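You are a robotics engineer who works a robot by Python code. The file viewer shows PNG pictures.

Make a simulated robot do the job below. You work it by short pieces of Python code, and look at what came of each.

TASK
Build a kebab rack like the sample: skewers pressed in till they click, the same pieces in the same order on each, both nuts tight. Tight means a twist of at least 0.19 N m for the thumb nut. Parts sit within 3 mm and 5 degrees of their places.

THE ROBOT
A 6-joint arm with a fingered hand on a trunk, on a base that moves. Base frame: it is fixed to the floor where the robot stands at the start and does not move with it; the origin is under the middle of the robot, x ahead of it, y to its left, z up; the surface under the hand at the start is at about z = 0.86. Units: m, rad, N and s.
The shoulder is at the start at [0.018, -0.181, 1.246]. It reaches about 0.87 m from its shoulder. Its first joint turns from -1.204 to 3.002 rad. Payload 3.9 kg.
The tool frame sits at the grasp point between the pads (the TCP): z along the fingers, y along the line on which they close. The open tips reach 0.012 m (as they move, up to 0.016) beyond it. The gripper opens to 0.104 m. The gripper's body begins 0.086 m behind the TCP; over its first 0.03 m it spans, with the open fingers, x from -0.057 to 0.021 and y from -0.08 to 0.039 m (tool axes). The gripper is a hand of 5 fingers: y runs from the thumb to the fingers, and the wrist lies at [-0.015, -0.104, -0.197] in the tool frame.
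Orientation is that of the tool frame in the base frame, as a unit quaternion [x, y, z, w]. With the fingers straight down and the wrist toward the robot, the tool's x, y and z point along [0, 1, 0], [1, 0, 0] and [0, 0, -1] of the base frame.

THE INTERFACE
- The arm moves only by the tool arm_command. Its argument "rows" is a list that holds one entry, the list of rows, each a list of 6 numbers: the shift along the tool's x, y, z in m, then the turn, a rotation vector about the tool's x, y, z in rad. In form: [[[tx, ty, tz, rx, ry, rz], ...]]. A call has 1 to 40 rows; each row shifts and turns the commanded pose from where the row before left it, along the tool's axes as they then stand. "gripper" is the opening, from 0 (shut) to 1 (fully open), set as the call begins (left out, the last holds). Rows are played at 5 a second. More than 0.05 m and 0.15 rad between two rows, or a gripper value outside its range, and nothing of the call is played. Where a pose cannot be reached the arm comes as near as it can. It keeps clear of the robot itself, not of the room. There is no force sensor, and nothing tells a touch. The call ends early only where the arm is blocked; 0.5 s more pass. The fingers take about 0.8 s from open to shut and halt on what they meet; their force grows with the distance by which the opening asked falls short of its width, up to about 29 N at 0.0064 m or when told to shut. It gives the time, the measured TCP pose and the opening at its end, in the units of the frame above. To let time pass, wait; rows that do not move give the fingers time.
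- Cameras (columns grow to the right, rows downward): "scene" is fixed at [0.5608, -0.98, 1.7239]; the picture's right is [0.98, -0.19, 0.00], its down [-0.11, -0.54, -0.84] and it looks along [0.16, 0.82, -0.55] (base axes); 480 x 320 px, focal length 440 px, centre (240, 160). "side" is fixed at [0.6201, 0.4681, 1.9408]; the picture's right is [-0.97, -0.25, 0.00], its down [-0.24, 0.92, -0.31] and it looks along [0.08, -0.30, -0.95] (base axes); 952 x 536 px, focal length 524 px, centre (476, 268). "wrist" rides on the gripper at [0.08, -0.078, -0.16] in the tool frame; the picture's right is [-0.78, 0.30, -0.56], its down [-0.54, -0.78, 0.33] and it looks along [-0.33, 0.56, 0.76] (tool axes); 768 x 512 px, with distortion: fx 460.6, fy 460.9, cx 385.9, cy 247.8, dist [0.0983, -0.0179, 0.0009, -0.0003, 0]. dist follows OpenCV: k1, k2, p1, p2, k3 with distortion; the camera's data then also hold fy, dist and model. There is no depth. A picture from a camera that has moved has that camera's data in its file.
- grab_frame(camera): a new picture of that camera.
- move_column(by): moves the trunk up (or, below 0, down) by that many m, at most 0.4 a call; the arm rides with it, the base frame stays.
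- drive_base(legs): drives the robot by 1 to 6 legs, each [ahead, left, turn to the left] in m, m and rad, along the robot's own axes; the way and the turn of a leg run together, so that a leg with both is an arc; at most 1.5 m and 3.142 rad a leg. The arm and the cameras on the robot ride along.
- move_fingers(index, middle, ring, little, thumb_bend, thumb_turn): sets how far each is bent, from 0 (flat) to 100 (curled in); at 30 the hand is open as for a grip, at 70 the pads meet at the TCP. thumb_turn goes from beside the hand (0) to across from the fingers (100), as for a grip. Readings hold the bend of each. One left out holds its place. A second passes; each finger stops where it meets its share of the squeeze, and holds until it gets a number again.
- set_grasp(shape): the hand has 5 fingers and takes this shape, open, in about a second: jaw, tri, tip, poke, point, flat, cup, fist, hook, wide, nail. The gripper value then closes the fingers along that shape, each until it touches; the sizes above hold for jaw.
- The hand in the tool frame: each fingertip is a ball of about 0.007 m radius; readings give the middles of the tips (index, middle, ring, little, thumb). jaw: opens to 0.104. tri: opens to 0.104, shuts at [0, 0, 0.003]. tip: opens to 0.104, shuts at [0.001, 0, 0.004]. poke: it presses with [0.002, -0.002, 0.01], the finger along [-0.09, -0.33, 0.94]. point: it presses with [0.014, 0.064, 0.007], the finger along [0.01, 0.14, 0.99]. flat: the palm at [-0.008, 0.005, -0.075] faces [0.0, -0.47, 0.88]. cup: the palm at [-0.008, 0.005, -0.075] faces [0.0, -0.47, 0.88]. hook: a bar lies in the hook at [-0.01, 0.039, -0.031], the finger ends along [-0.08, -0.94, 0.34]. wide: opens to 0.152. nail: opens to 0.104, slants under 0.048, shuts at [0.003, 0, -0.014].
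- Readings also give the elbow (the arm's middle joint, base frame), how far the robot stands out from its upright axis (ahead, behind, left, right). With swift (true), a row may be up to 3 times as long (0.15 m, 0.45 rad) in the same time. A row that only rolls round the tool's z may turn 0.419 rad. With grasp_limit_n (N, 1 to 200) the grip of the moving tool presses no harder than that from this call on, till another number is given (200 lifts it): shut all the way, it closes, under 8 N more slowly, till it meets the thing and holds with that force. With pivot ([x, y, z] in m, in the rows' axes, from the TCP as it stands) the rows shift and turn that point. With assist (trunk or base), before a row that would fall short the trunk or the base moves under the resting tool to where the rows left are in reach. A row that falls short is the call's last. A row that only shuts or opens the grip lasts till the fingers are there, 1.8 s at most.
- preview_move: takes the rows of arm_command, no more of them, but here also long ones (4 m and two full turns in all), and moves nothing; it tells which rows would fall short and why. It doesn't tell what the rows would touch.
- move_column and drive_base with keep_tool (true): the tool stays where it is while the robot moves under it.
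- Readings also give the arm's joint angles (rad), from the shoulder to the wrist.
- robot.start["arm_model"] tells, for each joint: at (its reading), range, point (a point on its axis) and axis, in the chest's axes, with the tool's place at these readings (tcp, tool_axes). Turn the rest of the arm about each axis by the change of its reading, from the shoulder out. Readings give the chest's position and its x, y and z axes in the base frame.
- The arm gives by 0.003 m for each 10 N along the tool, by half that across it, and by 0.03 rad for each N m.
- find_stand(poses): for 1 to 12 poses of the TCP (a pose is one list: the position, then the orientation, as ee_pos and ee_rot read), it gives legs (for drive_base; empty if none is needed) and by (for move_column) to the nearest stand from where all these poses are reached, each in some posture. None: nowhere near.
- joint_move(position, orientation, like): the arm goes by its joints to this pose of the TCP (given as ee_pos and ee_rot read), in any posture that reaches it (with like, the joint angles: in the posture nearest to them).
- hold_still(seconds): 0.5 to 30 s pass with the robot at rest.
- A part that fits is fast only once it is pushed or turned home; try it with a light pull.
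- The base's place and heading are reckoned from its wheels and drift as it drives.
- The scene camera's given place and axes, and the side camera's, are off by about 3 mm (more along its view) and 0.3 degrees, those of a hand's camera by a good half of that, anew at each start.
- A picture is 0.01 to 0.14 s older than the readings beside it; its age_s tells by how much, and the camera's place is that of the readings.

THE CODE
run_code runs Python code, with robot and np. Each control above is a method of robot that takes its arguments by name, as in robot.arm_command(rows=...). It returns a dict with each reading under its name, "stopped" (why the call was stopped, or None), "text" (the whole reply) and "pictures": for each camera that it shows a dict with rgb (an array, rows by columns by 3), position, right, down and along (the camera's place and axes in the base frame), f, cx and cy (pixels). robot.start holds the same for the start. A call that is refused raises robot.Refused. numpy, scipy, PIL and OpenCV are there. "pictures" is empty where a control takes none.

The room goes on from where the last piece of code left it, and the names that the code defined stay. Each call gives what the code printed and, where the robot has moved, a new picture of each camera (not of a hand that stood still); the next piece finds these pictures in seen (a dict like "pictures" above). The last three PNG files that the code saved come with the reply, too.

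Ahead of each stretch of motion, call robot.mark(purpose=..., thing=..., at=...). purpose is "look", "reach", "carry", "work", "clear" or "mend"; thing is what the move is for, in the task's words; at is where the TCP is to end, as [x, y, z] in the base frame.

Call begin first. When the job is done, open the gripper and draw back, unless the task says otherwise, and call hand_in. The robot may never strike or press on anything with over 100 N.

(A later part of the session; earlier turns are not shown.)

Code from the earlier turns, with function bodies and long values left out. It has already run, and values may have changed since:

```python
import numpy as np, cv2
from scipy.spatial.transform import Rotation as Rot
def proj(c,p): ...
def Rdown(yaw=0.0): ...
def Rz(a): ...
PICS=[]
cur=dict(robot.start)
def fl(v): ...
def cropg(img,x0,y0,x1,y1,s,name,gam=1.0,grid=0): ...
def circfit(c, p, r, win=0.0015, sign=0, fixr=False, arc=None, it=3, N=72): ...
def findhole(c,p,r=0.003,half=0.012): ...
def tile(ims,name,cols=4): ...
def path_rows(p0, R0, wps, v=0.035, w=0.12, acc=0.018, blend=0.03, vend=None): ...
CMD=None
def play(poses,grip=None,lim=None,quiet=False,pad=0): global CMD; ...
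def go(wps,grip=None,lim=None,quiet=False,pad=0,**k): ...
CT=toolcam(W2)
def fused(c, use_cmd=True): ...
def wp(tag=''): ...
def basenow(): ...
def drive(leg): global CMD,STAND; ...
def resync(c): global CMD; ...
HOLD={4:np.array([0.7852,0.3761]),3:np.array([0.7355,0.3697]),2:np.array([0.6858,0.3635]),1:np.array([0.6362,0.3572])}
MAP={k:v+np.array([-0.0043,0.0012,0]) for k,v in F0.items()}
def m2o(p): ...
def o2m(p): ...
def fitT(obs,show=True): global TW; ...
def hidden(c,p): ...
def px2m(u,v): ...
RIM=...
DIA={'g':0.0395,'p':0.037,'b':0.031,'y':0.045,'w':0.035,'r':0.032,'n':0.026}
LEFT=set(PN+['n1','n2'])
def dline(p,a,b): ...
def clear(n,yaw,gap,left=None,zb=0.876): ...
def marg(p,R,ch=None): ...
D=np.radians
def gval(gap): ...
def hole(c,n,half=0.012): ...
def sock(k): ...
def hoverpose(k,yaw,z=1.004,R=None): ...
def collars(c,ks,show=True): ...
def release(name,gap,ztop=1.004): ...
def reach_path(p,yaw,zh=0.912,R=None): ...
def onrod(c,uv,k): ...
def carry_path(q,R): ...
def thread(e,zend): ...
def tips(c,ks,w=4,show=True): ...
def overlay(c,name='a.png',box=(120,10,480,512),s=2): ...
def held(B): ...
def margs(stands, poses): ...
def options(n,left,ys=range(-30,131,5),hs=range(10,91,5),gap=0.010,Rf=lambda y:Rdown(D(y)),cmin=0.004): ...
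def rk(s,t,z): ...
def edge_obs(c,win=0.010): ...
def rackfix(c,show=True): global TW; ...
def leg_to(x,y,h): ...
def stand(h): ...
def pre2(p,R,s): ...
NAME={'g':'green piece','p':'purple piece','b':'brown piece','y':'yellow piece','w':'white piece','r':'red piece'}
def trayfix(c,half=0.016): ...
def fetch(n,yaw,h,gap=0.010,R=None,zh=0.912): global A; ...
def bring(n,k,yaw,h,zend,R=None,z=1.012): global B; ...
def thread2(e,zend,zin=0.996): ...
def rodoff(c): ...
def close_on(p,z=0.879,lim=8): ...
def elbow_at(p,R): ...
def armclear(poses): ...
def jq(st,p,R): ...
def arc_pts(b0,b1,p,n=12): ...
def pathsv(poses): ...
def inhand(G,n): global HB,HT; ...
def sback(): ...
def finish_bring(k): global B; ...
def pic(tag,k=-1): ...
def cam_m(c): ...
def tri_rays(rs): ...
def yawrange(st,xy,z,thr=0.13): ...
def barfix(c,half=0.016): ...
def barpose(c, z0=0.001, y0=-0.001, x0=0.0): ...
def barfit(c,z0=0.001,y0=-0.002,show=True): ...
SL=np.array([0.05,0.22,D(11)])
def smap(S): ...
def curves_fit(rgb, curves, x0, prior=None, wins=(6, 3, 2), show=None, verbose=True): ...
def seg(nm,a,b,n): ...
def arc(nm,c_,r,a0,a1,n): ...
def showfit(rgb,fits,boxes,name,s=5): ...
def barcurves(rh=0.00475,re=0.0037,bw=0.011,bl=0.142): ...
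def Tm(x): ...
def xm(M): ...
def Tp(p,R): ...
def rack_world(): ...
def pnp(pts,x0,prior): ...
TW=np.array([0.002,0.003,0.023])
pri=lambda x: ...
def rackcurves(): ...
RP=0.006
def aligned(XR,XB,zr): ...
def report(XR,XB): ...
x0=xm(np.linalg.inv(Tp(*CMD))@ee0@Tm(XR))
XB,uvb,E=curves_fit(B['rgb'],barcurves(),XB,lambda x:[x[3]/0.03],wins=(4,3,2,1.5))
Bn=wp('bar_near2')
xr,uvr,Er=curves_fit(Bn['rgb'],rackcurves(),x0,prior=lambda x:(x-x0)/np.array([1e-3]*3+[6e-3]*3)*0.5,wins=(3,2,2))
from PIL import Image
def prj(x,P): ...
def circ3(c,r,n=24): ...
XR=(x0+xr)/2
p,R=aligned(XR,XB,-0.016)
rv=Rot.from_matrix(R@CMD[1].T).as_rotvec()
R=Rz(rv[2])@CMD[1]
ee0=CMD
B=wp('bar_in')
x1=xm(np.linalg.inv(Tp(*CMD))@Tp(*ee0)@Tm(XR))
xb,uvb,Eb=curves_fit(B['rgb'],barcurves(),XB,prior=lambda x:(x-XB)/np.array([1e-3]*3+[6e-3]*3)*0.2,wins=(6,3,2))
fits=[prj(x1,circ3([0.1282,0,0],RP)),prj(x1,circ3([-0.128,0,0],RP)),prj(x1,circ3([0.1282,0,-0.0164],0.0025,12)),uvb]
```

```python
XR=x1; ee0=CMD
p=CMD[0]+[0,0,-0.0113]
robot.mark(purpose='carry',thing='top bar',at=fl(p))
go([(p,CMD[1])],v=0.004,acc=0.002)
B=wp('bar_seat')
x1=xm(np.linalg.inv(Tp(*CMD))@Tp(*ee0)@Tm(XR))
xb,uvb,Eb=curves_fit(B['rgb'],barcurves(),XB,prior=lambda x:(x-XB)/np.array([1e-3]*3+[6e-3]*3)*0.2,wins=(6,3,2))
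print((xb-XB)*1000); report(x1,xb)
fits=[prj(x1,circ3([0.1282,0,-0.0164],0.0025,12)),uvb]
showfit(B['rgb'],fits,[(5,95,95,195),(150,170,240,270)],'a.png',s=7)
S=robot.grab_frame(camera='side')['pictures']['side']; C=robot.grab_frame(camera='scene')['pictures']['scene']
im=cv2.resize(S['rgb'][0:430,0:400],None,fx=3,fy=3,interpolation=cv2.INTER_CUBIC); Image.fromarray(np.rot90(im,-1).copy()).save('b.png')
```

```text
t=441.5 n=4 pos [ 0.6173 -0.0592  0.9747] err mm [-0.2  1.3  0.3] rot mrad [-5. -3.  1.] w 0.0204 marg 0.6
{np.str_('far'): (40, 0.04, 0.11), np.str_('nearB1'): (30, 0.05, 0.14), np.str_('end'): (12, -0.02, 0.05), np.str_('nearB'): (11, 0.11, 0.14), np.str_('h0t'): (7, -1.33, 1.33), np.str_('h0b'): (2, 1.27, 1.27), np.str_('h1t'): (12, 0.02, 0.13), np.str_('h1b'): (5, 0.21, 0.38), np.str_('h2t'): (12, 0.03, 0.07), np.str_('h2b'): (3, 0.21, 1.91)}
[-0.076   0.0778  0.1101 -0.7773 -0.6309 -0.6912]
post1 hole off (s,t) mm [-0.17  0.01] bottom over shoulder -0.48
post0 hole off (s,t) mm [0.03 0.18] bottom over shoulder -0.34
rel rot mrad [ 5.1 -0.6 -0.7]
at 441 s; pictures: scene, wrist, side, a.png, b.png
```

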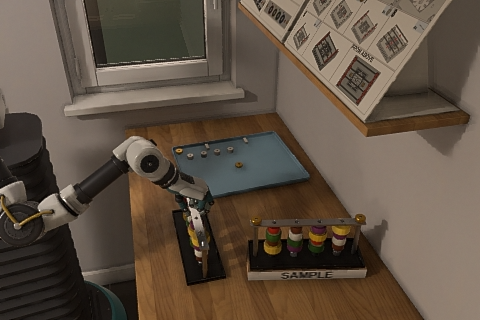

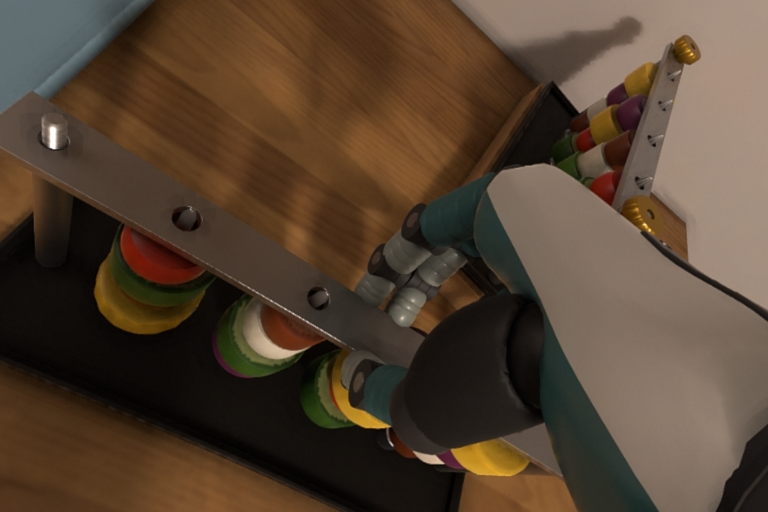

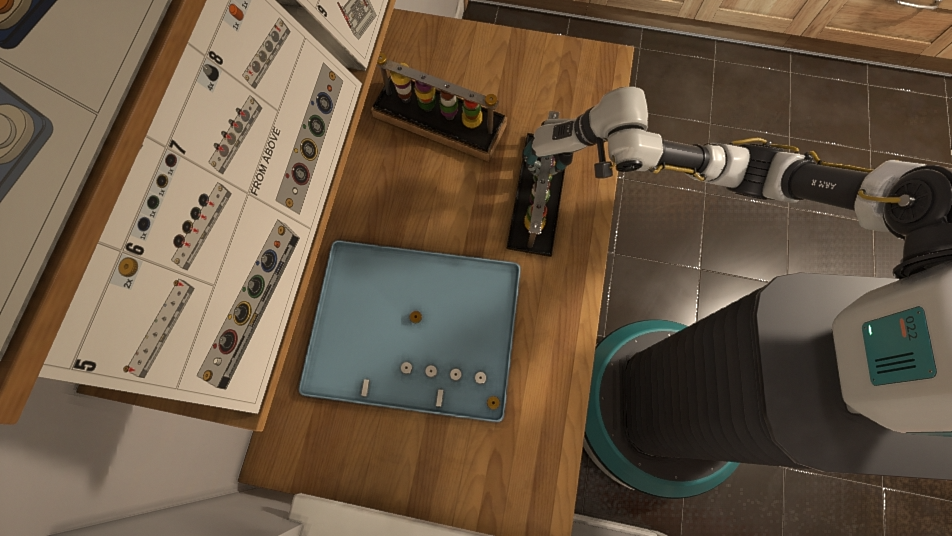

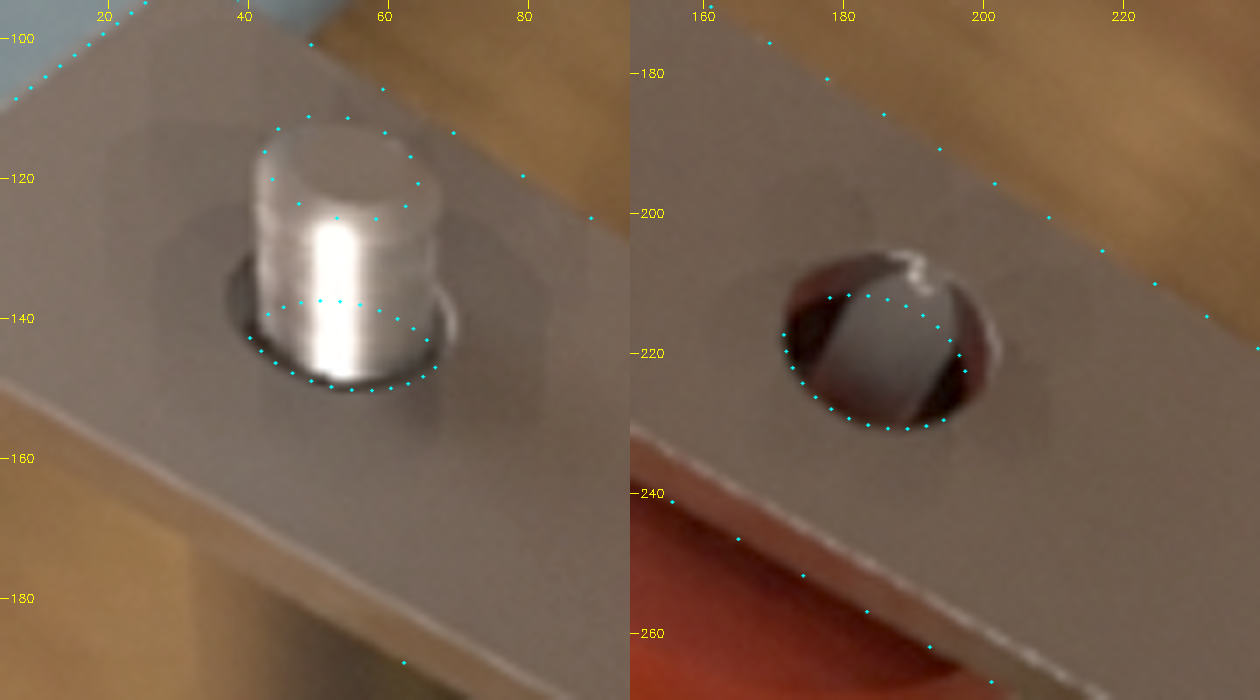

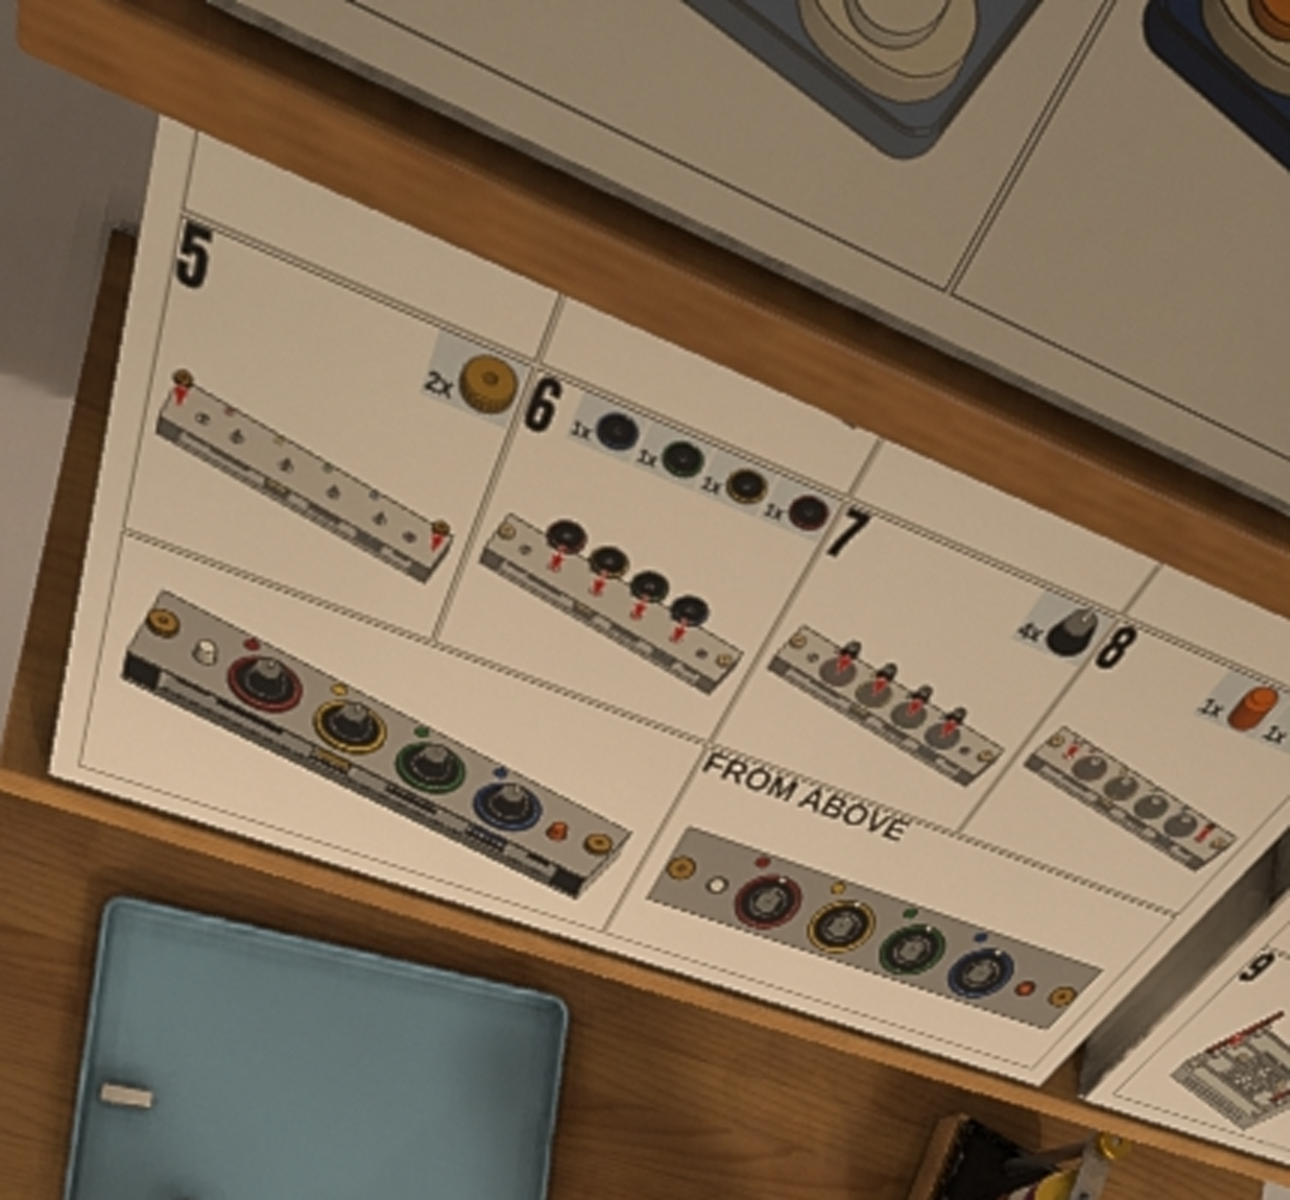

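```python
print(LEFT,HOLD,RIM,DIA,SL,TW,basenow())
```

```text
{'n2', 'n1'} {4: array([0.7852, 0.3761]), 3: array([0.7355, 0.3697]), 2: array([0.6858, 0.3635]), 1: array([0.6362, 0.3572])} [(array([0.5739, 0.419 ]), array([0.6145, 0.1097])), (array([0.98  , 0.4712]), array([1.0166, 0.1619])), (array([0.9688, 0.4776]), array([0.5832, 0.4306])), (array([1.007 , 0.1531]), array([0.6214, 0.1061]))] {'g': 0.0395, 'p': 0.037, 'b': 0.031, 'y': 0.045, 'w': 0.035, 'r': 0.032, 'n': 0.026} [0.05  0.22  0.192] [0.002 0.003 0.023] [0.0478 0.2202 0.205 ]
at 441 s; pictures: none, as the robot has not moved
```

```python
NAME['n']='thumb nut'
print(MAP['n1'],MAP['n2'],MAP['post0'],MAP['post1'])
ys=list(range(-60,131,10))
for n in('n1','n2'):
    print(n,'clear',[(y,round(clear(n,y,0.036)[0]*1000)) for y in ys])
    for st in [(0.05,0.22,0.192,0.06),(0.118,0.23,0.192,0.06),(0.118,0.23,D(24),0.06),(0.118,0.23,D(35),0.06),(0.05,0.22,D(35),0.06),(0.05,0.22,D(50),0.06),(0.08,0.26,D(20),0.06)]:
        m=margs([st],[(np.r_[MAP[n][:2],z],Rdown(D(y))) for y in ys for z in(0.877,0.93)]).reshape(len(ys),2).min(1)
        print(np.round(st[:3],2),[(y,round(float(v),2)) for y,v in zip(ys,m) if v>0.1])
for st in [(0.05,0.22,0.192,0.06),(0.118,0.23,0.192,0.06),(0.118,0.23,D(24),0.06),(0.08,0.26,D(20),0.06),(0.08,0.26,D(10),0.06),(0.118,0.26,D(10),0.06),(0.118,0.26,D(20),0.06),(0.02,0.26,D(10),0.06),(0.02,0.26,D(20),0.06)]:
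    print(np.round(st[:3],2),[yawrange(st,MAP[k][:2],0.988) for k in('post0','post1')])
```

```text
[0.7974 0.2712 0.8772] [0.5999 0.3987 0.8777] [ 0.6184 -0.2028  0.9848] [0.6022 0.0529 0.9848]
n1 clear [(-60, 64), (-50, 67), (-40, 70), (-30, 74), (-20, 78), (-10, 82), (0, 84), (10, 80), (20, 75), (30, 71), (40, 67), (50, 64), (60, 62), (70, 60), (80, 60), (90, 61), (100, 61), (110, 60), (120, 60), (130, 61)]
[0.05 0.22 0.19] []
[0.12 0.23 0.19] [(0, 0.12), (10, 0.14), (20, 0.17), (30, 0.21), (40, 0.24), (50, 0.18)]
[0.12 0.23 0.42] [(-50, 0.2), (-40, 0.26), (-30, 0.27), (-20, 0.29), (-10, 0.31), (0, 0.34), (10, 0.37), (20, 0.41), (30, 0.45), (40, 0.48), (50, 0.51), (60, 0.43), (70, 0.31)]
[0.12 0.23 0.61] [(-60, 0.35), (-50, 0.41), (-40, 0.45), (-30, 0.47), (-20, 0.49), (-10, 0.52), (0, 0.56), (10, 0.59), (20, 0.64), (30, 0.68), (40, 0.69), (50, 0.63), (60, 0.57), (70, 0.49), (80, 0.39), (90, 0.26)]
[0.05 0.22 0.61] [(-30, 0.2), (-20, 0.32), (-10, 0.39), (0, 0.44), (10, 0.46), (20, 0.46), (30, 0.42), (40, 0.36), (50, 0.25)]
[0.05 0.22 0.87] [(-60, 0.14), (-50, 0.32), (-40, 0.42), (-30, 0.49), (-20, 0.55), (-10, 0.58), (0, 0.6), (10, 0.6), (20, 0.58), (30, 0.55), (40, 0.5), (50, 0.44), (60, 0.38), (70, 0.28)]
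[0.08 0.26 0.35] [(-30, 0.14), (-20, 0.28), (-10, 0.32), (0, 0.35), (10, 0.38), (20, 0.41), (30, 0.37), (40, 0.29), (50, 0.13)]
n2 clear [(-60, -37), (-50, -35), (-40, -32), (-30, -29), (-20, -25), (-10, -21), (0, -19), (10, -23), (20, -28), (30, -31), (40, -34), (50, -37), (60, -39), (70, -40), (80, -40), (90, -39), (100, -39), (110, -40), (120, -40), (130, -40)]
[0.05 0.22 0.19] []
[0.12 0.23 0.19] []
[0.12 0.23 0.42] [(80, 0.11), (90, 0.15), (100, 0.18), (110, 0.13)]
[0.12 0.23 0.61] [(40, 0.1), (50, 0.17), (60, 0.23), (70, 0.3), (80, 0.34), (90, 0.28), (100, 0.22), (110, 0.15)]
[0.05 0.22 0.61] [(10, 0.12), (20, 0.16), (30, 0.2), (40, 0.25), (50, 0.31), (60, 0.36), (70, 0.41), (80, 0.43), (90, 0.38), (100, 0.31), (110, 0.25), (120, 0.18), (130, 0.12)]
[0.05 0.22 0.87] [(-50, 0.11), (-40, 0.19), (-30, 0.27), (-20, 0.34), (-10, 0.37), (0, 0.4), (10, 0.44), (20, 0.49), (30, 0.54), (40, 0.56), (50, 0.58), (60, 0.6), (70, 0.6), (80, 0.58), (90, 0.54), (100, 0.47), (110, 0.39), (120, 0.29), (130, 0.18)]
[0.08 0.26 0.35] [(70, 0.13), (80, 0.17), (90, 0.2), (100, 0.22), (110, 0.17), (120, 0.11)]
[0.05 0.22 0.19] [[-94, 76], [-74, 81]]
[0.12 0.23 0.19] [None, [-64, 91]]
[0.12 0.23 0.42] [None, None]
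[0.08 0.26 0.35] [None, [-40, 105]]
[0.08 0.26 0.17] [[-90, 75], [-70, 85]]
[0.12 0.26 0.17] [None, [-65, 90]]
[0.12 0.26 0.35] [None, None]
[0.02 0.26 0.17] [[-115, 50], [-80, 85]]
[0.02 0.26 0.35] [[25, 60], [-60, 95]]
at 441 s; pictures: none, as the robot has not moved
```

```python
ims=[cropg(B['rgb'],655,20,715,80,10,None,0.7,20),cropg(B['rgb'],610,180,670,240,10,None,0.7,20)]
tile(ims,'a.png',2)
# best earlier wrist pictures of the loose nuts
for n in('n1','n2'):
    best=[]
    for i,(t_,c_) in enumerate(PICS):
        try:
            d=np.linalg.norm(c_['position']-MAP[n]); uv=proj(c_,MAP[n][None])[0]
            if 30<uv[0]<738 and 30<uv[1]<480 and (MAP[n]-c_['position'])@c_['along']>0.1 and not hidden(fused(c_),MAP[n]): best.append((round(d,3),i,t_,uv))
        except Exception as e: pass
    best.sort(key=lambda z:z[0]); print(n,best[:4])
    ims=[cropg(PICS[i][1]['rgb'],int(uv[0])-50,int(uv[1])-50,int(uv[0])+50,int(uv[1])+50,5,None,0.7,20) for d,i,t_,uv in best[:3] if 50<uv[0]<718 and 50<uv[1]<460]
    if ims: tile(ims,n+'.png',3)
print([(y,clear('n2',y,0.036)) for y in(0,40,90)], MAP['h0'],MAP['h5'])
```

```text
n1 []
n2 []
[(0, (np.float64(-0.018986852180702243), 'ibar')), (40, (np.float64(-0.034346211361109866), 'ibar')), (90, (np.float64(-0.03946157155773046), 'ibar'))] [0.6524 0.4098 0.8787] [0.9064 0.4412 0.8787]
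at 441 s; pictures: a.png
```

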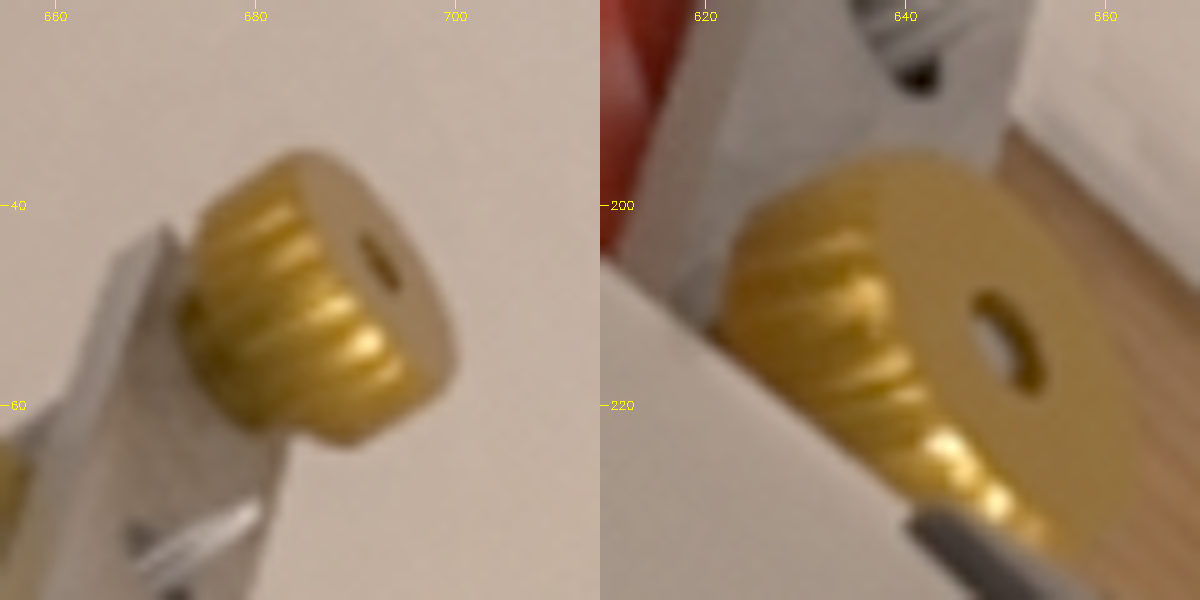

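```python
XRs=x1; ees=CMD
C1=release('top bar',0.036,1.016)
print(cur['fingertips'],cur['bend'])
x2=xm(np.linalg.inv(Tp(*CMD))@Tp(*ees)@Tm(XRs))
xb0=xm(Tm(x2)@Tp([0,0,-0.005],np.eye(3)))
xb,uvb,Eb=curves_fit(C1['rgb'],barcurves(),xb0,prior=lambda x:(x-xb0)/np.array([1e-3]*3+[6e-3]*3)*0.2,wins=(6,3,2))
report(x2,xb)
```

```text
t=443.5 n=5 pos [ 0.6169 -0.0586  1.0153] err mm [-0.6  1.9 -0.7] rot mrad [-5. -3. -1.] w 0.0358 marg 0.52
[[0.0087, 0.0254, 0.0038], [-0.0088, 0.0254, 0.0041], [-0.0253, -0.0071, -0.0561], [-0.0368, -0.0083, -0.0625], [0.0004, -0.0266, 0.0029]] [56.0, 56.0, 95.0, 96.0, 55.0, 100.0]
{np.str_('far'): (40, 0.08, 0.25), np.str_('nearB1'): (20, 0.07, 0.35), np.str_('end'): (12, 0.02, 0.09), np.str_('nearB'): (10, 0.23, 0.23), np.str_('h0t'): (6, -0.53, 0.53), np.str_('h0b'): (4, -1.16, 1.42), np.str_('h1t'): (12, -0.01, 0.14), np.str_('h1b'): (8, 0.21, 0.93), np.str_('h2t'): (12, 0.22, 0.47), np.str_('h2b'): (9, 0.76, 0.99)}
post1 hole off (s,t) mm [0.34 0.04] bottom over shoulder 0.74
post0 hole off (s,t) mm [0.6  3.22] bottom over shoulder -3.77
rel rot mrad [  2.4  17.6 -12.4]
at 444 s; pictures: scene, wrist, side
```

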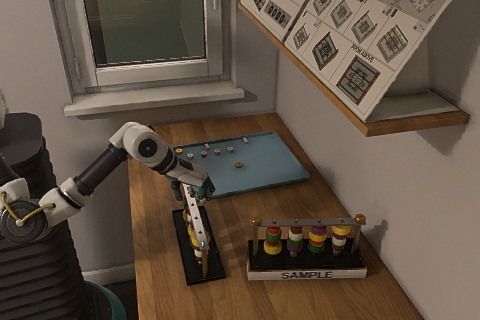

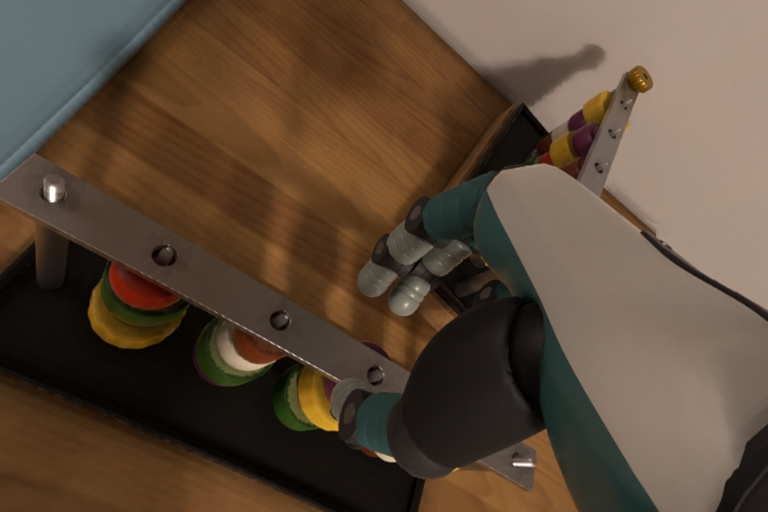

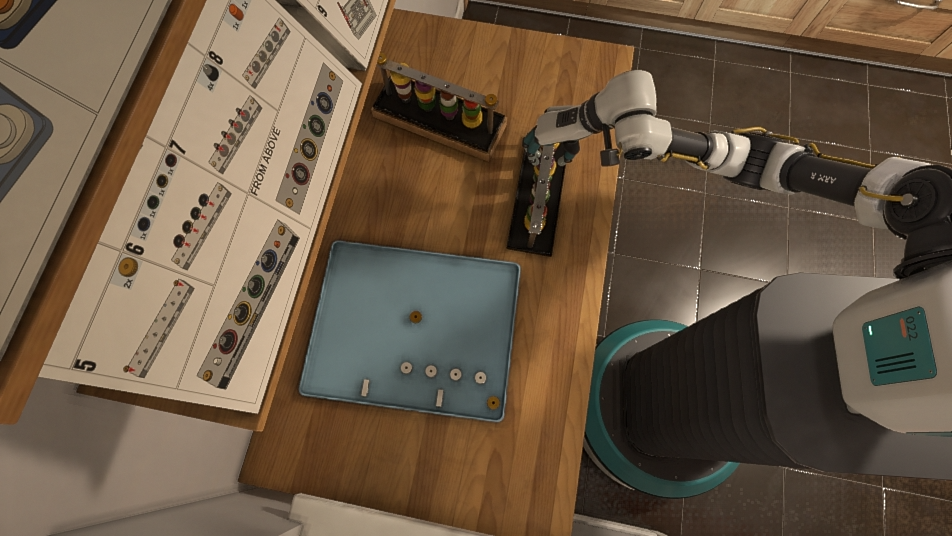

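```python
def bar_outline():
    P=[]
    for z in(0,0.005):
        P+= [[s,t,z] for s in np.linspace(-0.142,0.142,143) for t in(-0.011,0.011)]+[[s,t,z] for s in(-0.142,0.142) for t in np.linspace(-0.011,0.011,12)]
    return np.array(P)
fits=[prj(xb0,bar_outline()),prj(x2,circ3([0.1282,0,-0.0164],0.0025,12)),prj(x2,circ3([-0.128,0,-0.0164],0.0025,12)),prj(xb0,circ3([-0.128,0,0],0.0037,12))]
showfit(C1['rgb'],fits,[(5,145,85,225),(470,425,550,505)],'a.png',s=8)
showfit(C1['rgb'],[],[(5,145,85,225),(470,425,550,505)],'b.png',s=8)
print(C1['ee'][0]-CMD[0], C1['raw']['position']-C1['ee'][1]@CT['position']-CMD[0])
```

```text
[-0.0005  0.0007 -0.0006] [-0.0008  0.0002 -0.0012]
at 444 s; pictures: a.png, b.png
```

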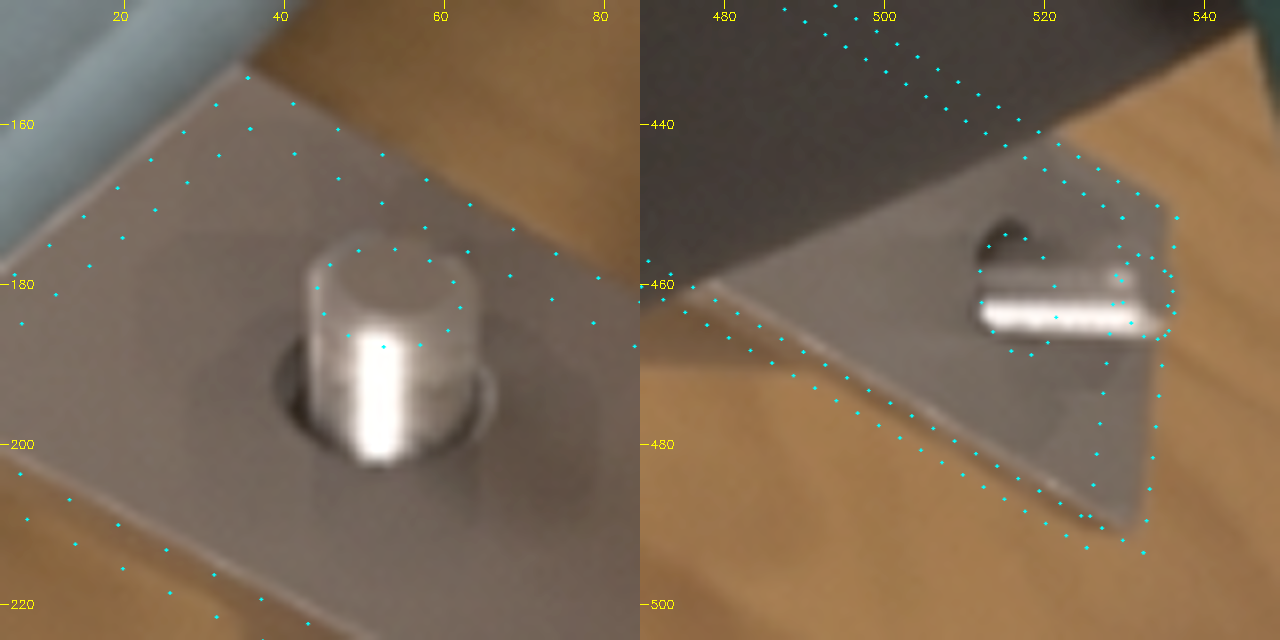

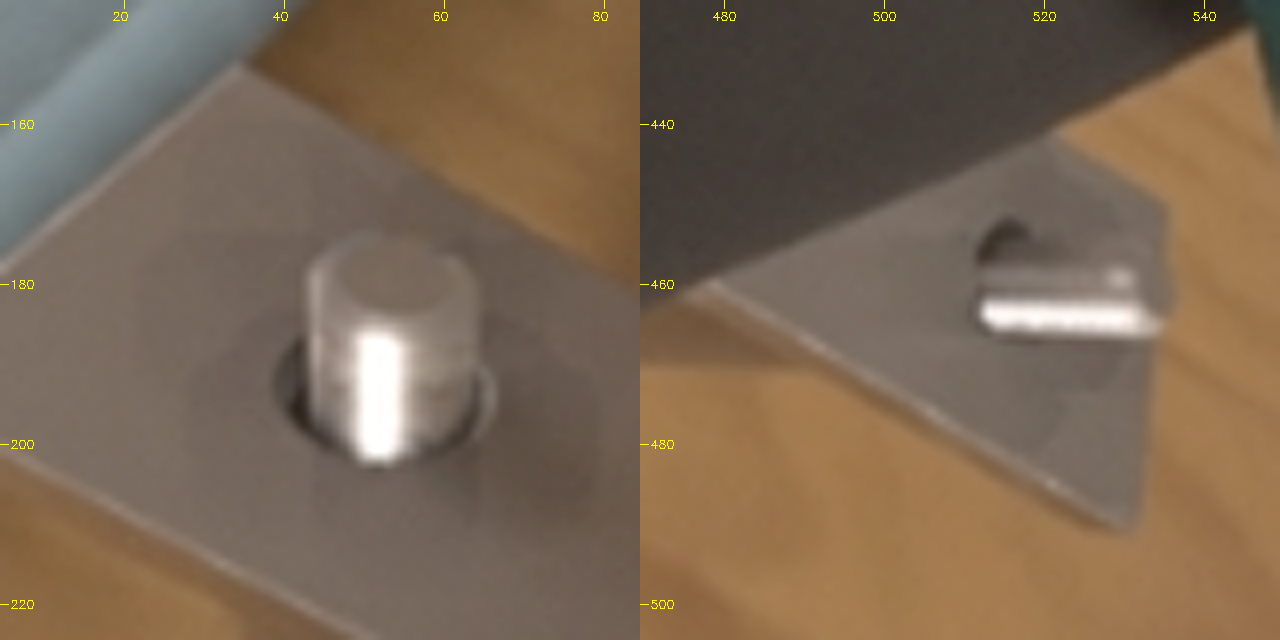

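```python
W=Tp(*ees)@Tm(XRs)
obs={'post1':(W@[0.1282,0,-0.0164,1])[:3],'post0':(W@[-0.128,0,-0.0164,1])[:3]}
print(obs); fitT(obs); fitT(obs)
TW_LAY=TW.copy(); B_LAY=basenow().copy()
b=basenow(); s=np.r_[b[:2],D(39)]
robot.mark(purpose='reach',thing='thumb nut',at=fl(np.r_[m2o(MAP['n1'])[:2],0.877]))
drive(leg_to(*s)); A=resync(wp('turned'))
print(np.degrees(np.arctan2(CMD[1][1,1],CMD[1][0,1])))
g=m2o(MAP['n1']); uv=proj(A,g[None])[0]; print(uv,hidden(A,g))
p,rr,e=findhole(A,g,0.003,0.02); print(p,(p-g)*1000,rr,e)
tile([cropg(A['rgb'],int(uv[0])-50,int(uv[1])-50,int(uv[0])+50,int(uv[1])+50,7,None,0.7,20)],'a.png',1)
```

```text
{'post1': array([0.6062, 0.0683, 0.9854]), 'post0': array([ 0.6284, -0.1869,  0.9854])}
TW [ 0.2  2.8 22.7] {'post1': [-0.1, -0.0], 'post0': [0.1, 0.0]}
TW [ 0.   2.6 23.2] {'post1': [-0.0, -0.0], 'post0': [0.0, -0.0]}
t 445.4 base [0.0491 0.2196 0.686 ] pos [0.6817 0.2318 1.0155] err [-2.3 -2.6 -0.5] rot [-2. -4. -2.]
33.23470777769542
347.6721037487335 False
[0.7962 0.2904 0.8772] [-0.1494 -0.6831  0.    ] 0.0032345152514686552 0.06994552616680486
Traceback (most recent call last):
  File "code198", line 11, in <module>
    tile([cropg(A['rgb'],int(uv[0])-50,int(uv[1])-50,int(uv[0])+50,int(uv[1])+50,7,None,0.7,20)],'a.png',1)
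                             ~~^^^
IndexError: invalid index to scalar variable.
at 445 s; pictures: scene, wrist, side
```

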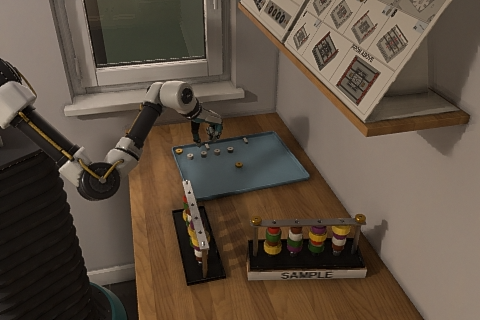

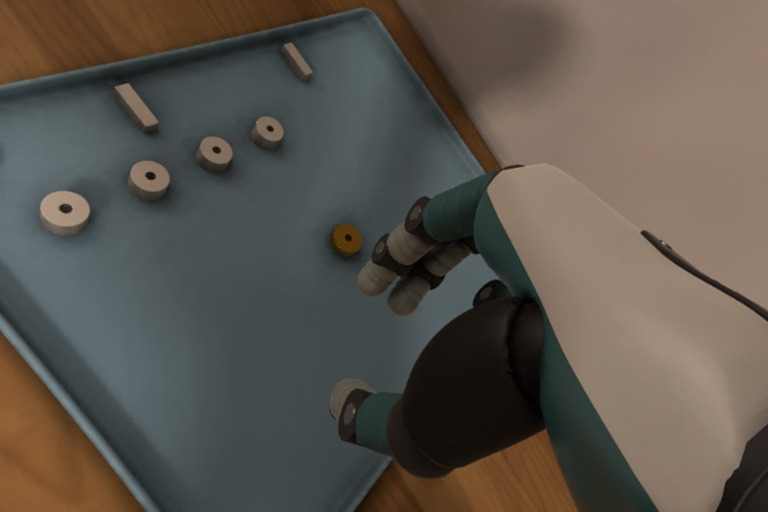

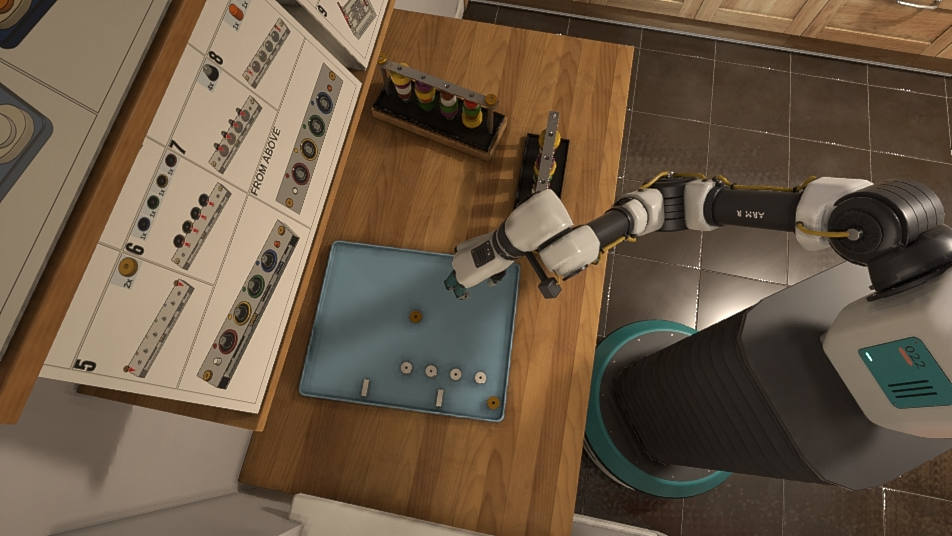

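```python
R=Rdown(D(33)); pn=p.copy()
q=np.r_[pn[:2],0.912]-R@np.array([0,-0.0022,0]); q[2]=0.912
poses=path_rows(*CMD,[(np.r_[q[:2],0.955],R),(q,R)],v=0.04,acc=0.012,blend=0.04)
print(pathsv(poses+[(np.r_[q[:2],0.877],R)]),armclear(poses+[(np.r_[q[:2],0.877],R)]))
assert min(pathsv(poses+[(np.r_[q[:2],0.877],R)]))>0.2 and armclear(poses+[(np.r_[q[:2],0.877],R)])>0.09
play(poses)
A1=A; A=wp('n1'); p,rr,e=findhole(A,pn,0.003,0.012); print(p,(p-pn)*1000,rr,e)
uv=proj(A,p); tile([cropg(A['rgb'],int(uv[0])-50,int(uv[1])-45,int(uv[0])+50,int(uv[1])+55,9,None,0.7,20)],'a.png',1)
```

```text
[0.53, 0.55, 0.61, 0.67, 0.57, 0.53, 0.52, 0.45] 0.15378810375026744
t=447.3 n=7 pos [0.7975 0.2924 0.911 ] err mm [-0.6  0.8 -1. ] rot mrad [-4.  2.  2.] w 0.0358 marg 0.53
[0.7964 0.2909 0.8772] [0.1888 0.4807 0.    ] 0.003340130006836614 0.029393517772122006
at 447 s; pictures: scene, wrist, side, a.png
```

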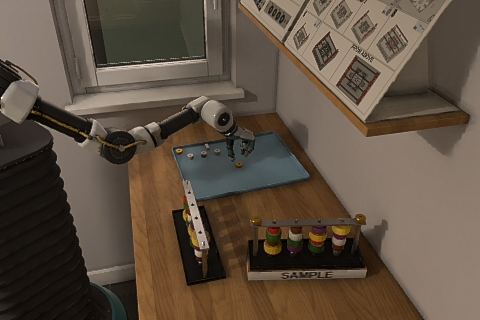

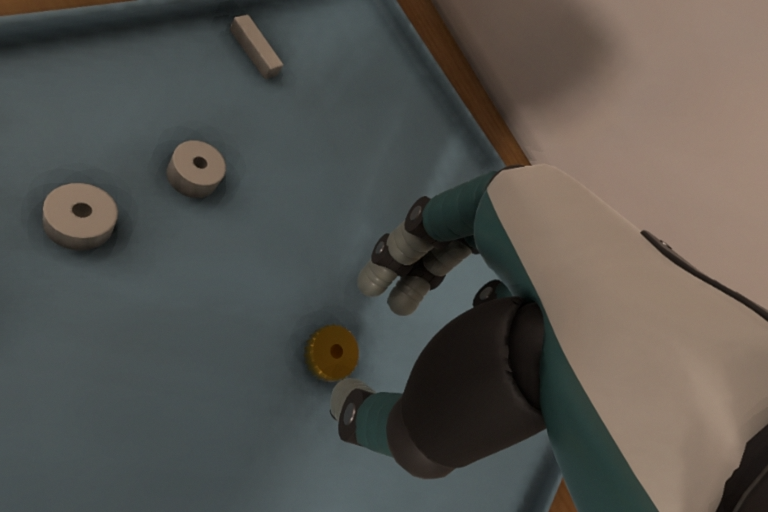

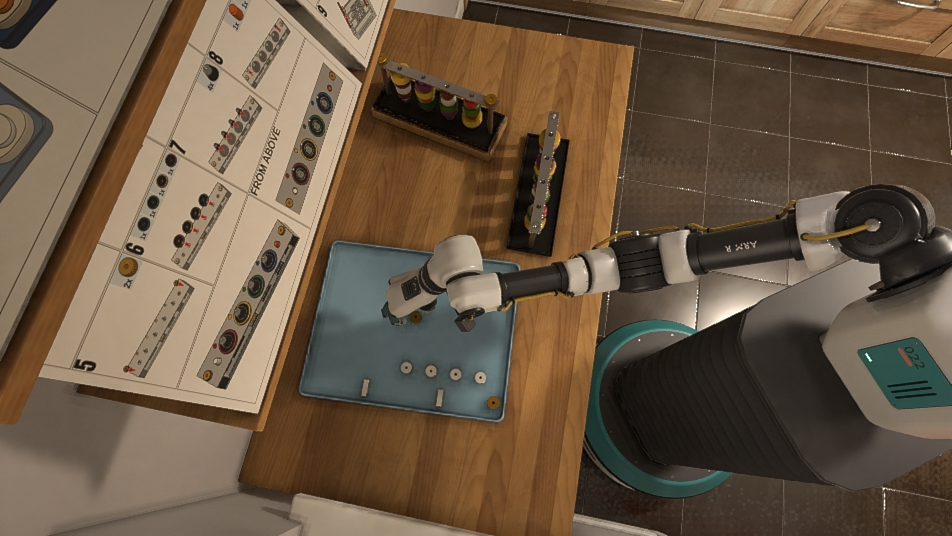

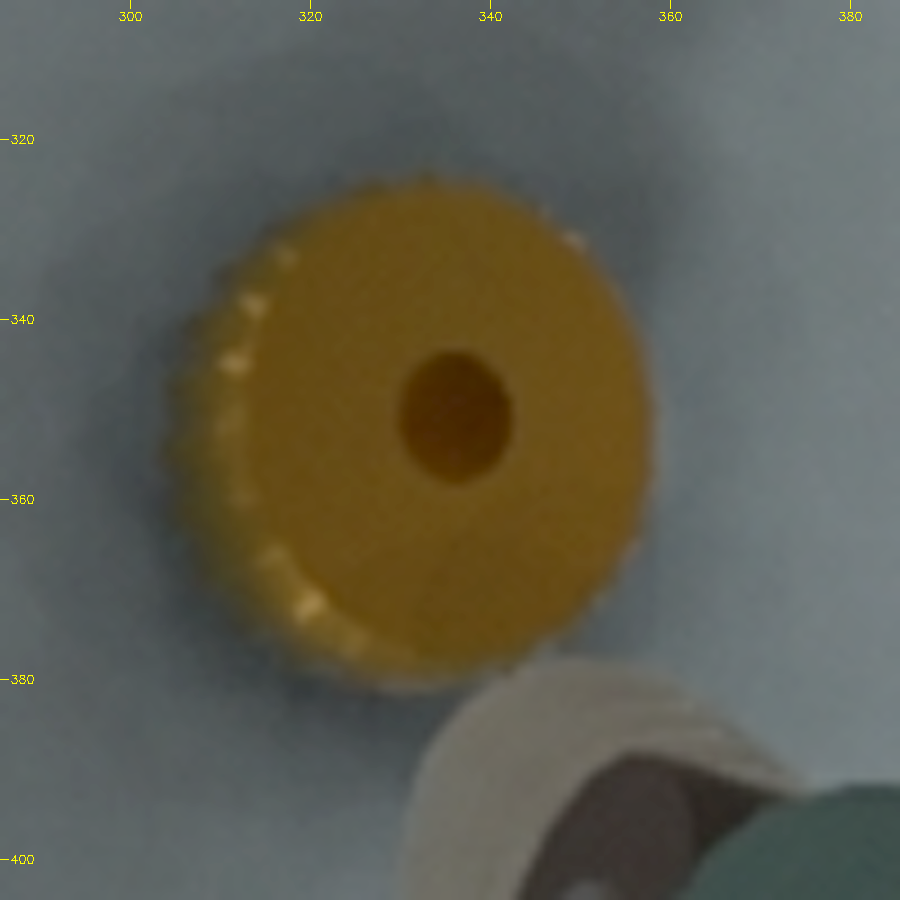

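```python
P=tri_rays([(A1['position'],pn-A1['position']),(A['position'],p-A['position'])]) if False else None
def tri2(obs):
    Aa=np.zeros((3,3)); b=np.zeros(3)
    for o,pt in obs:
        d=(pt-o)/np.linalg.norm(pt-o); M=np.eye(3)-np.outer(d,d); Aa+=M; b+=M@o
    return np.linalg.solve(Aa,b)
print(tri2([(A1['position'],pn),(A['position'],p)]))
Sd=seen['side']; ps,rs,es=findhole(Sd,np.r_[o2m(p)[:2],0.8772],0.0033,0.012); print('side',ps,rs,es)
a=np.arctan2(*(A['position']-p)[[1,0]])
print('far arc',circfit(A,p,0.0125,0.002,0,arc=(a+D(100),a+D(260))))
print('near top arc',circfit(A,p,0.012,0.001,0,arc=(a-D(70),a+D(70))))
for dz in(0.006,0.007,0.008,0.009,0.010):
    c_,r_,e_=circfit(A,p-[0,0,dz],0.013,0.0015,0,fixr=True,arc=(a-D(70),a+D(70))); print(dz,(c_-p)*1000,e_)
fits=[proj(A,circ3(p,0.0122,40)),proj(A,circ3(p-[0,0,0.008],0.013,40)),proj(A,circ3(p,0.0033,16))]
showfit(A['rgb'],fits,[(290,310,375,395)],'a.png',s=10)
```

```text
[0.7974 0.2906 0.8756]
side [0.8016 0.2702 0.8772] 0.0029629325552904986 0.19918984839718434
far arc (array([0.796 , 0.291 , 0.8772]), np.float64(0.012363165117169232), 0.07043584761087622)
near top arc (array([0.7985, 0.2909, 0.8772]), np.float64(0.013893001601152486), 0.21694344633209003)
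0.006 [-0.3775  0.4964 -6.    ] 0.4475572912008936
0.007 [ 0.0452  0.4042 -7.    ] 0.4331246171598545
0.008 [ 0.5086  0.2863 -8.    ] 0.4367841732943415
0.009 [ 0.9892  0.1938 -9.    ] 0.41954040962778427
0.01 [ -0.7562  -1.858  -10.    ] 0.5294944013463495
at 447 s; pictures: a.png
```

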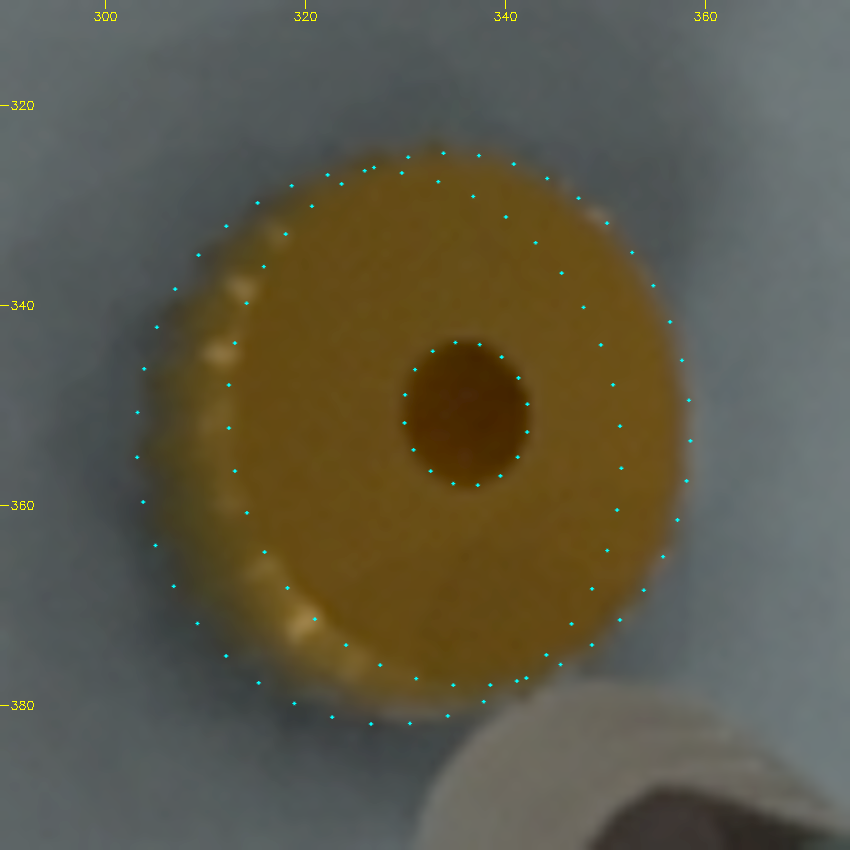

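```python
DIA['n']=0.025
G=close_on(p,0.8774,8)
p0,R=G['ee']; g=p0+R@np.array([0,-0.0025,0]); g[2]=0.8772
ph,rr,e=findhole(G,g,0.0033,0.011); print(ph,rr,e,R.T@(ph-p0),cur['fingertips'])
uv=proj(G,ph); tile([cropg(G['rgb'],int(uv[0])-60,int(uv[1])-60,int(uv[0])+60,int(uv[1])+60,7,None,0.7,20)],'a.png',1)
```

```text
t=448.4 n=4 pos [0.7991 0.2926 0.8779] err mm [0.5 1.1 0.4] rot mrad [-4.  2.  2.] w 0.0358 marg 0.75
t 449.7 w 0.02 [64.0, 64.0, 96.0, 97.0, 61.0, 100.0] [0.0076, 0.0145, 0.0046] [-0.0086, 0.0154, 0.0034] [0.0004, -0.0182, 0.0027] err [ 0.3  1.  -0.3]
[0.7961 0.2906 0.8772] 0.0033001743427869454 0.03922260111506679 [ 0.0002 -0.003   0.0004] [[0.0076, 0.0145, 0.0046], [-0.0086, 0.0154, 0.0034], [-0.0253, -0.0071, -0.0571], [-0.0357, -0.0085, -0.0628], [0.0004, -0.0182, 0.0027]]
at 450 s; pictures: scene, wrist, side, a.png
```

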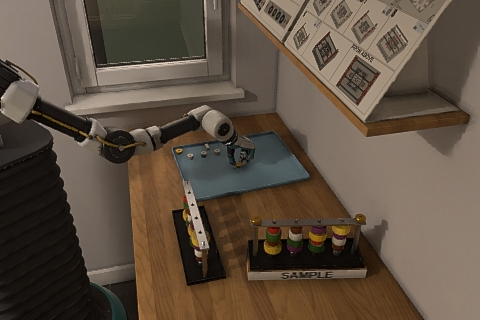

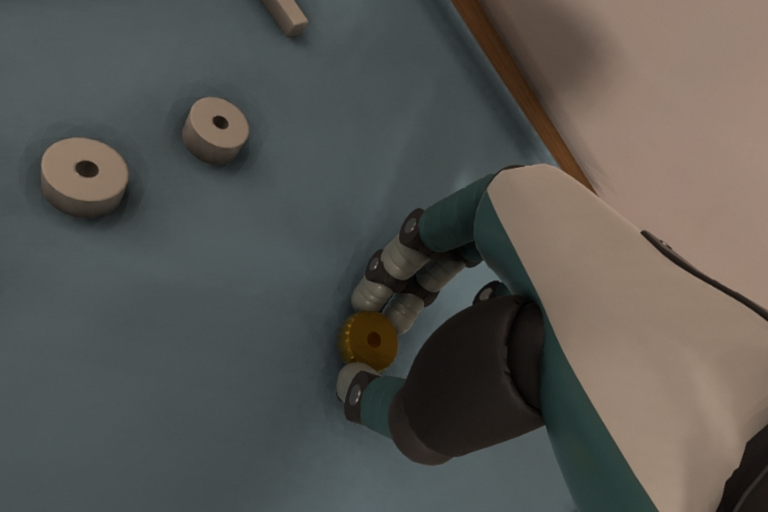

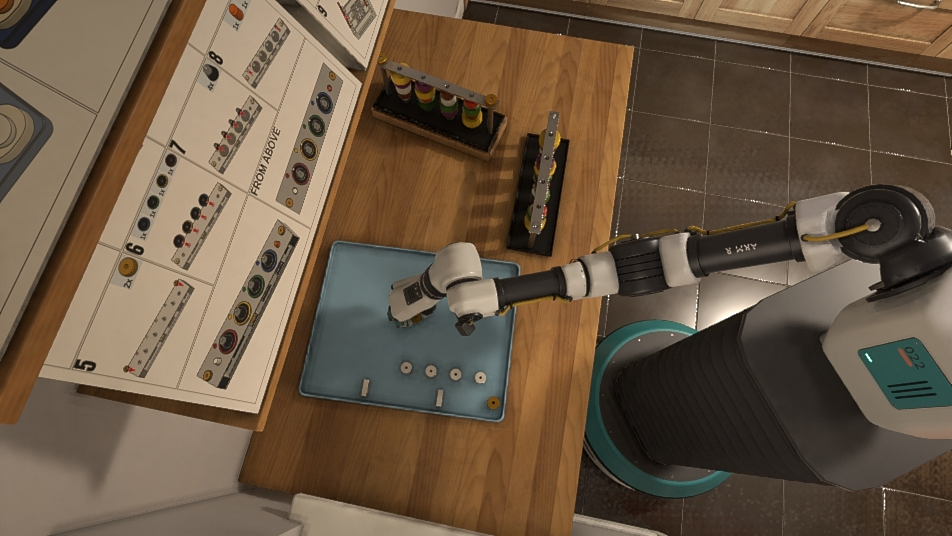

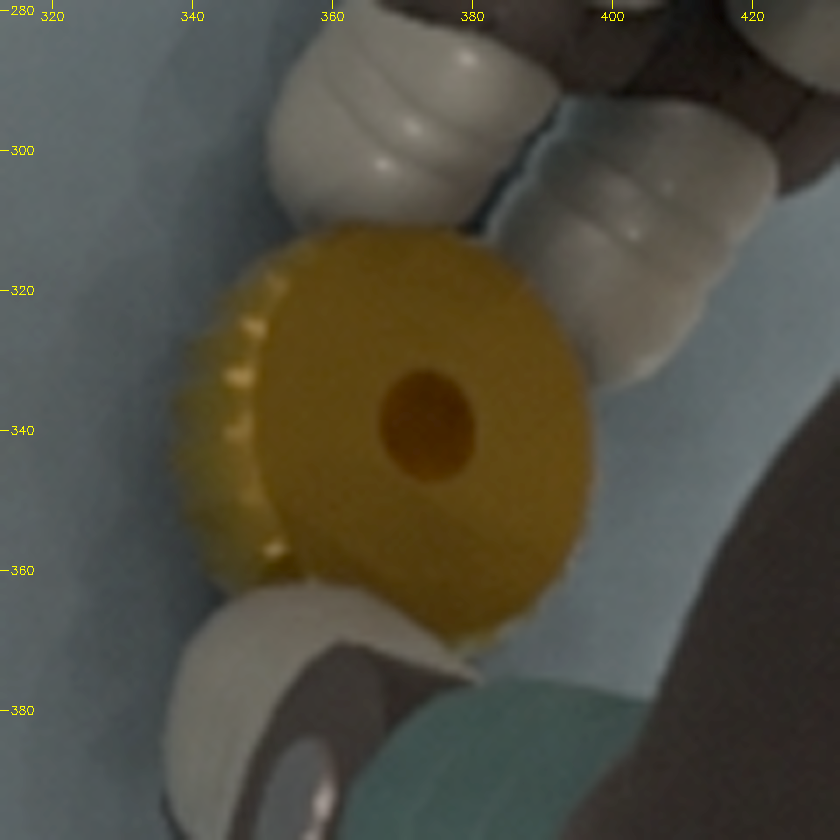

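```python
HT=R.T@(ph-p0); HB=p0[2]-0.8652; LEFT.discard('n1'); print(HT,HB)
def nut_hover(post,yaw,z=1.020,off=0.007):
    R=Rdown(D(yaw)); q=m2o(MAP[post])-R@np.array([HT[0]+off,HT[1],0]); q[2]=z; return q,R
q,R=nut_hover('post0',68); s=np.r_[B_LAY[:2],0.2]; s[:2]=basenow()[:2]; p_,R_=pre2(q,R,s); p0=CMD[0]
poses=path_rows(*CMD,[(p0+[0,0,0.06],CMD[1]),(p0*0.55+p_*0.45+[0,0,0.07],Rot.from_rotvec(0.5*Rot.from_matrix(R_@CMD[1].T).as_rotvec()).as_matrix()@CMD[1]),(p_,R_)],v=0.04,acc=0.012,blend=0.045)
print(p_,pathsv(poses),armclear(poses),len(poses),np.round([x[0] for x in poses],3))
```

```text
[ 0.0002 -0.003   0.0004] 0.012449501428976606
[0.7581 0.1345 1.02  ] [0.48, 0.52, 0.56, 0.56, 0.54, 0.51, 0.48, 0.44, 0.4, 0.36, 0.32, 0.27, 0.25] 0.15702105023588736 13 [[0.799 0.292 0.889]
 [0.799 0.291 0.913]
 [0.797 0.284 0.945]
 [0.793 0.268 0.962]
 [0.789 0.253 0.978]
 [0.785 0.238 0.993]
 [0.781 0.222 1.007]
 [0.776 0.205 1.013]
 [0.771 0.186 1.015]
 [0.767 0.168 1.017]
 [0.762 0.151 1.018]
 [0.76  0.14  1.019]
 [0.758 0.134 1.02 ]]
at 450 s; pictures: none, as the robot has not moved
```

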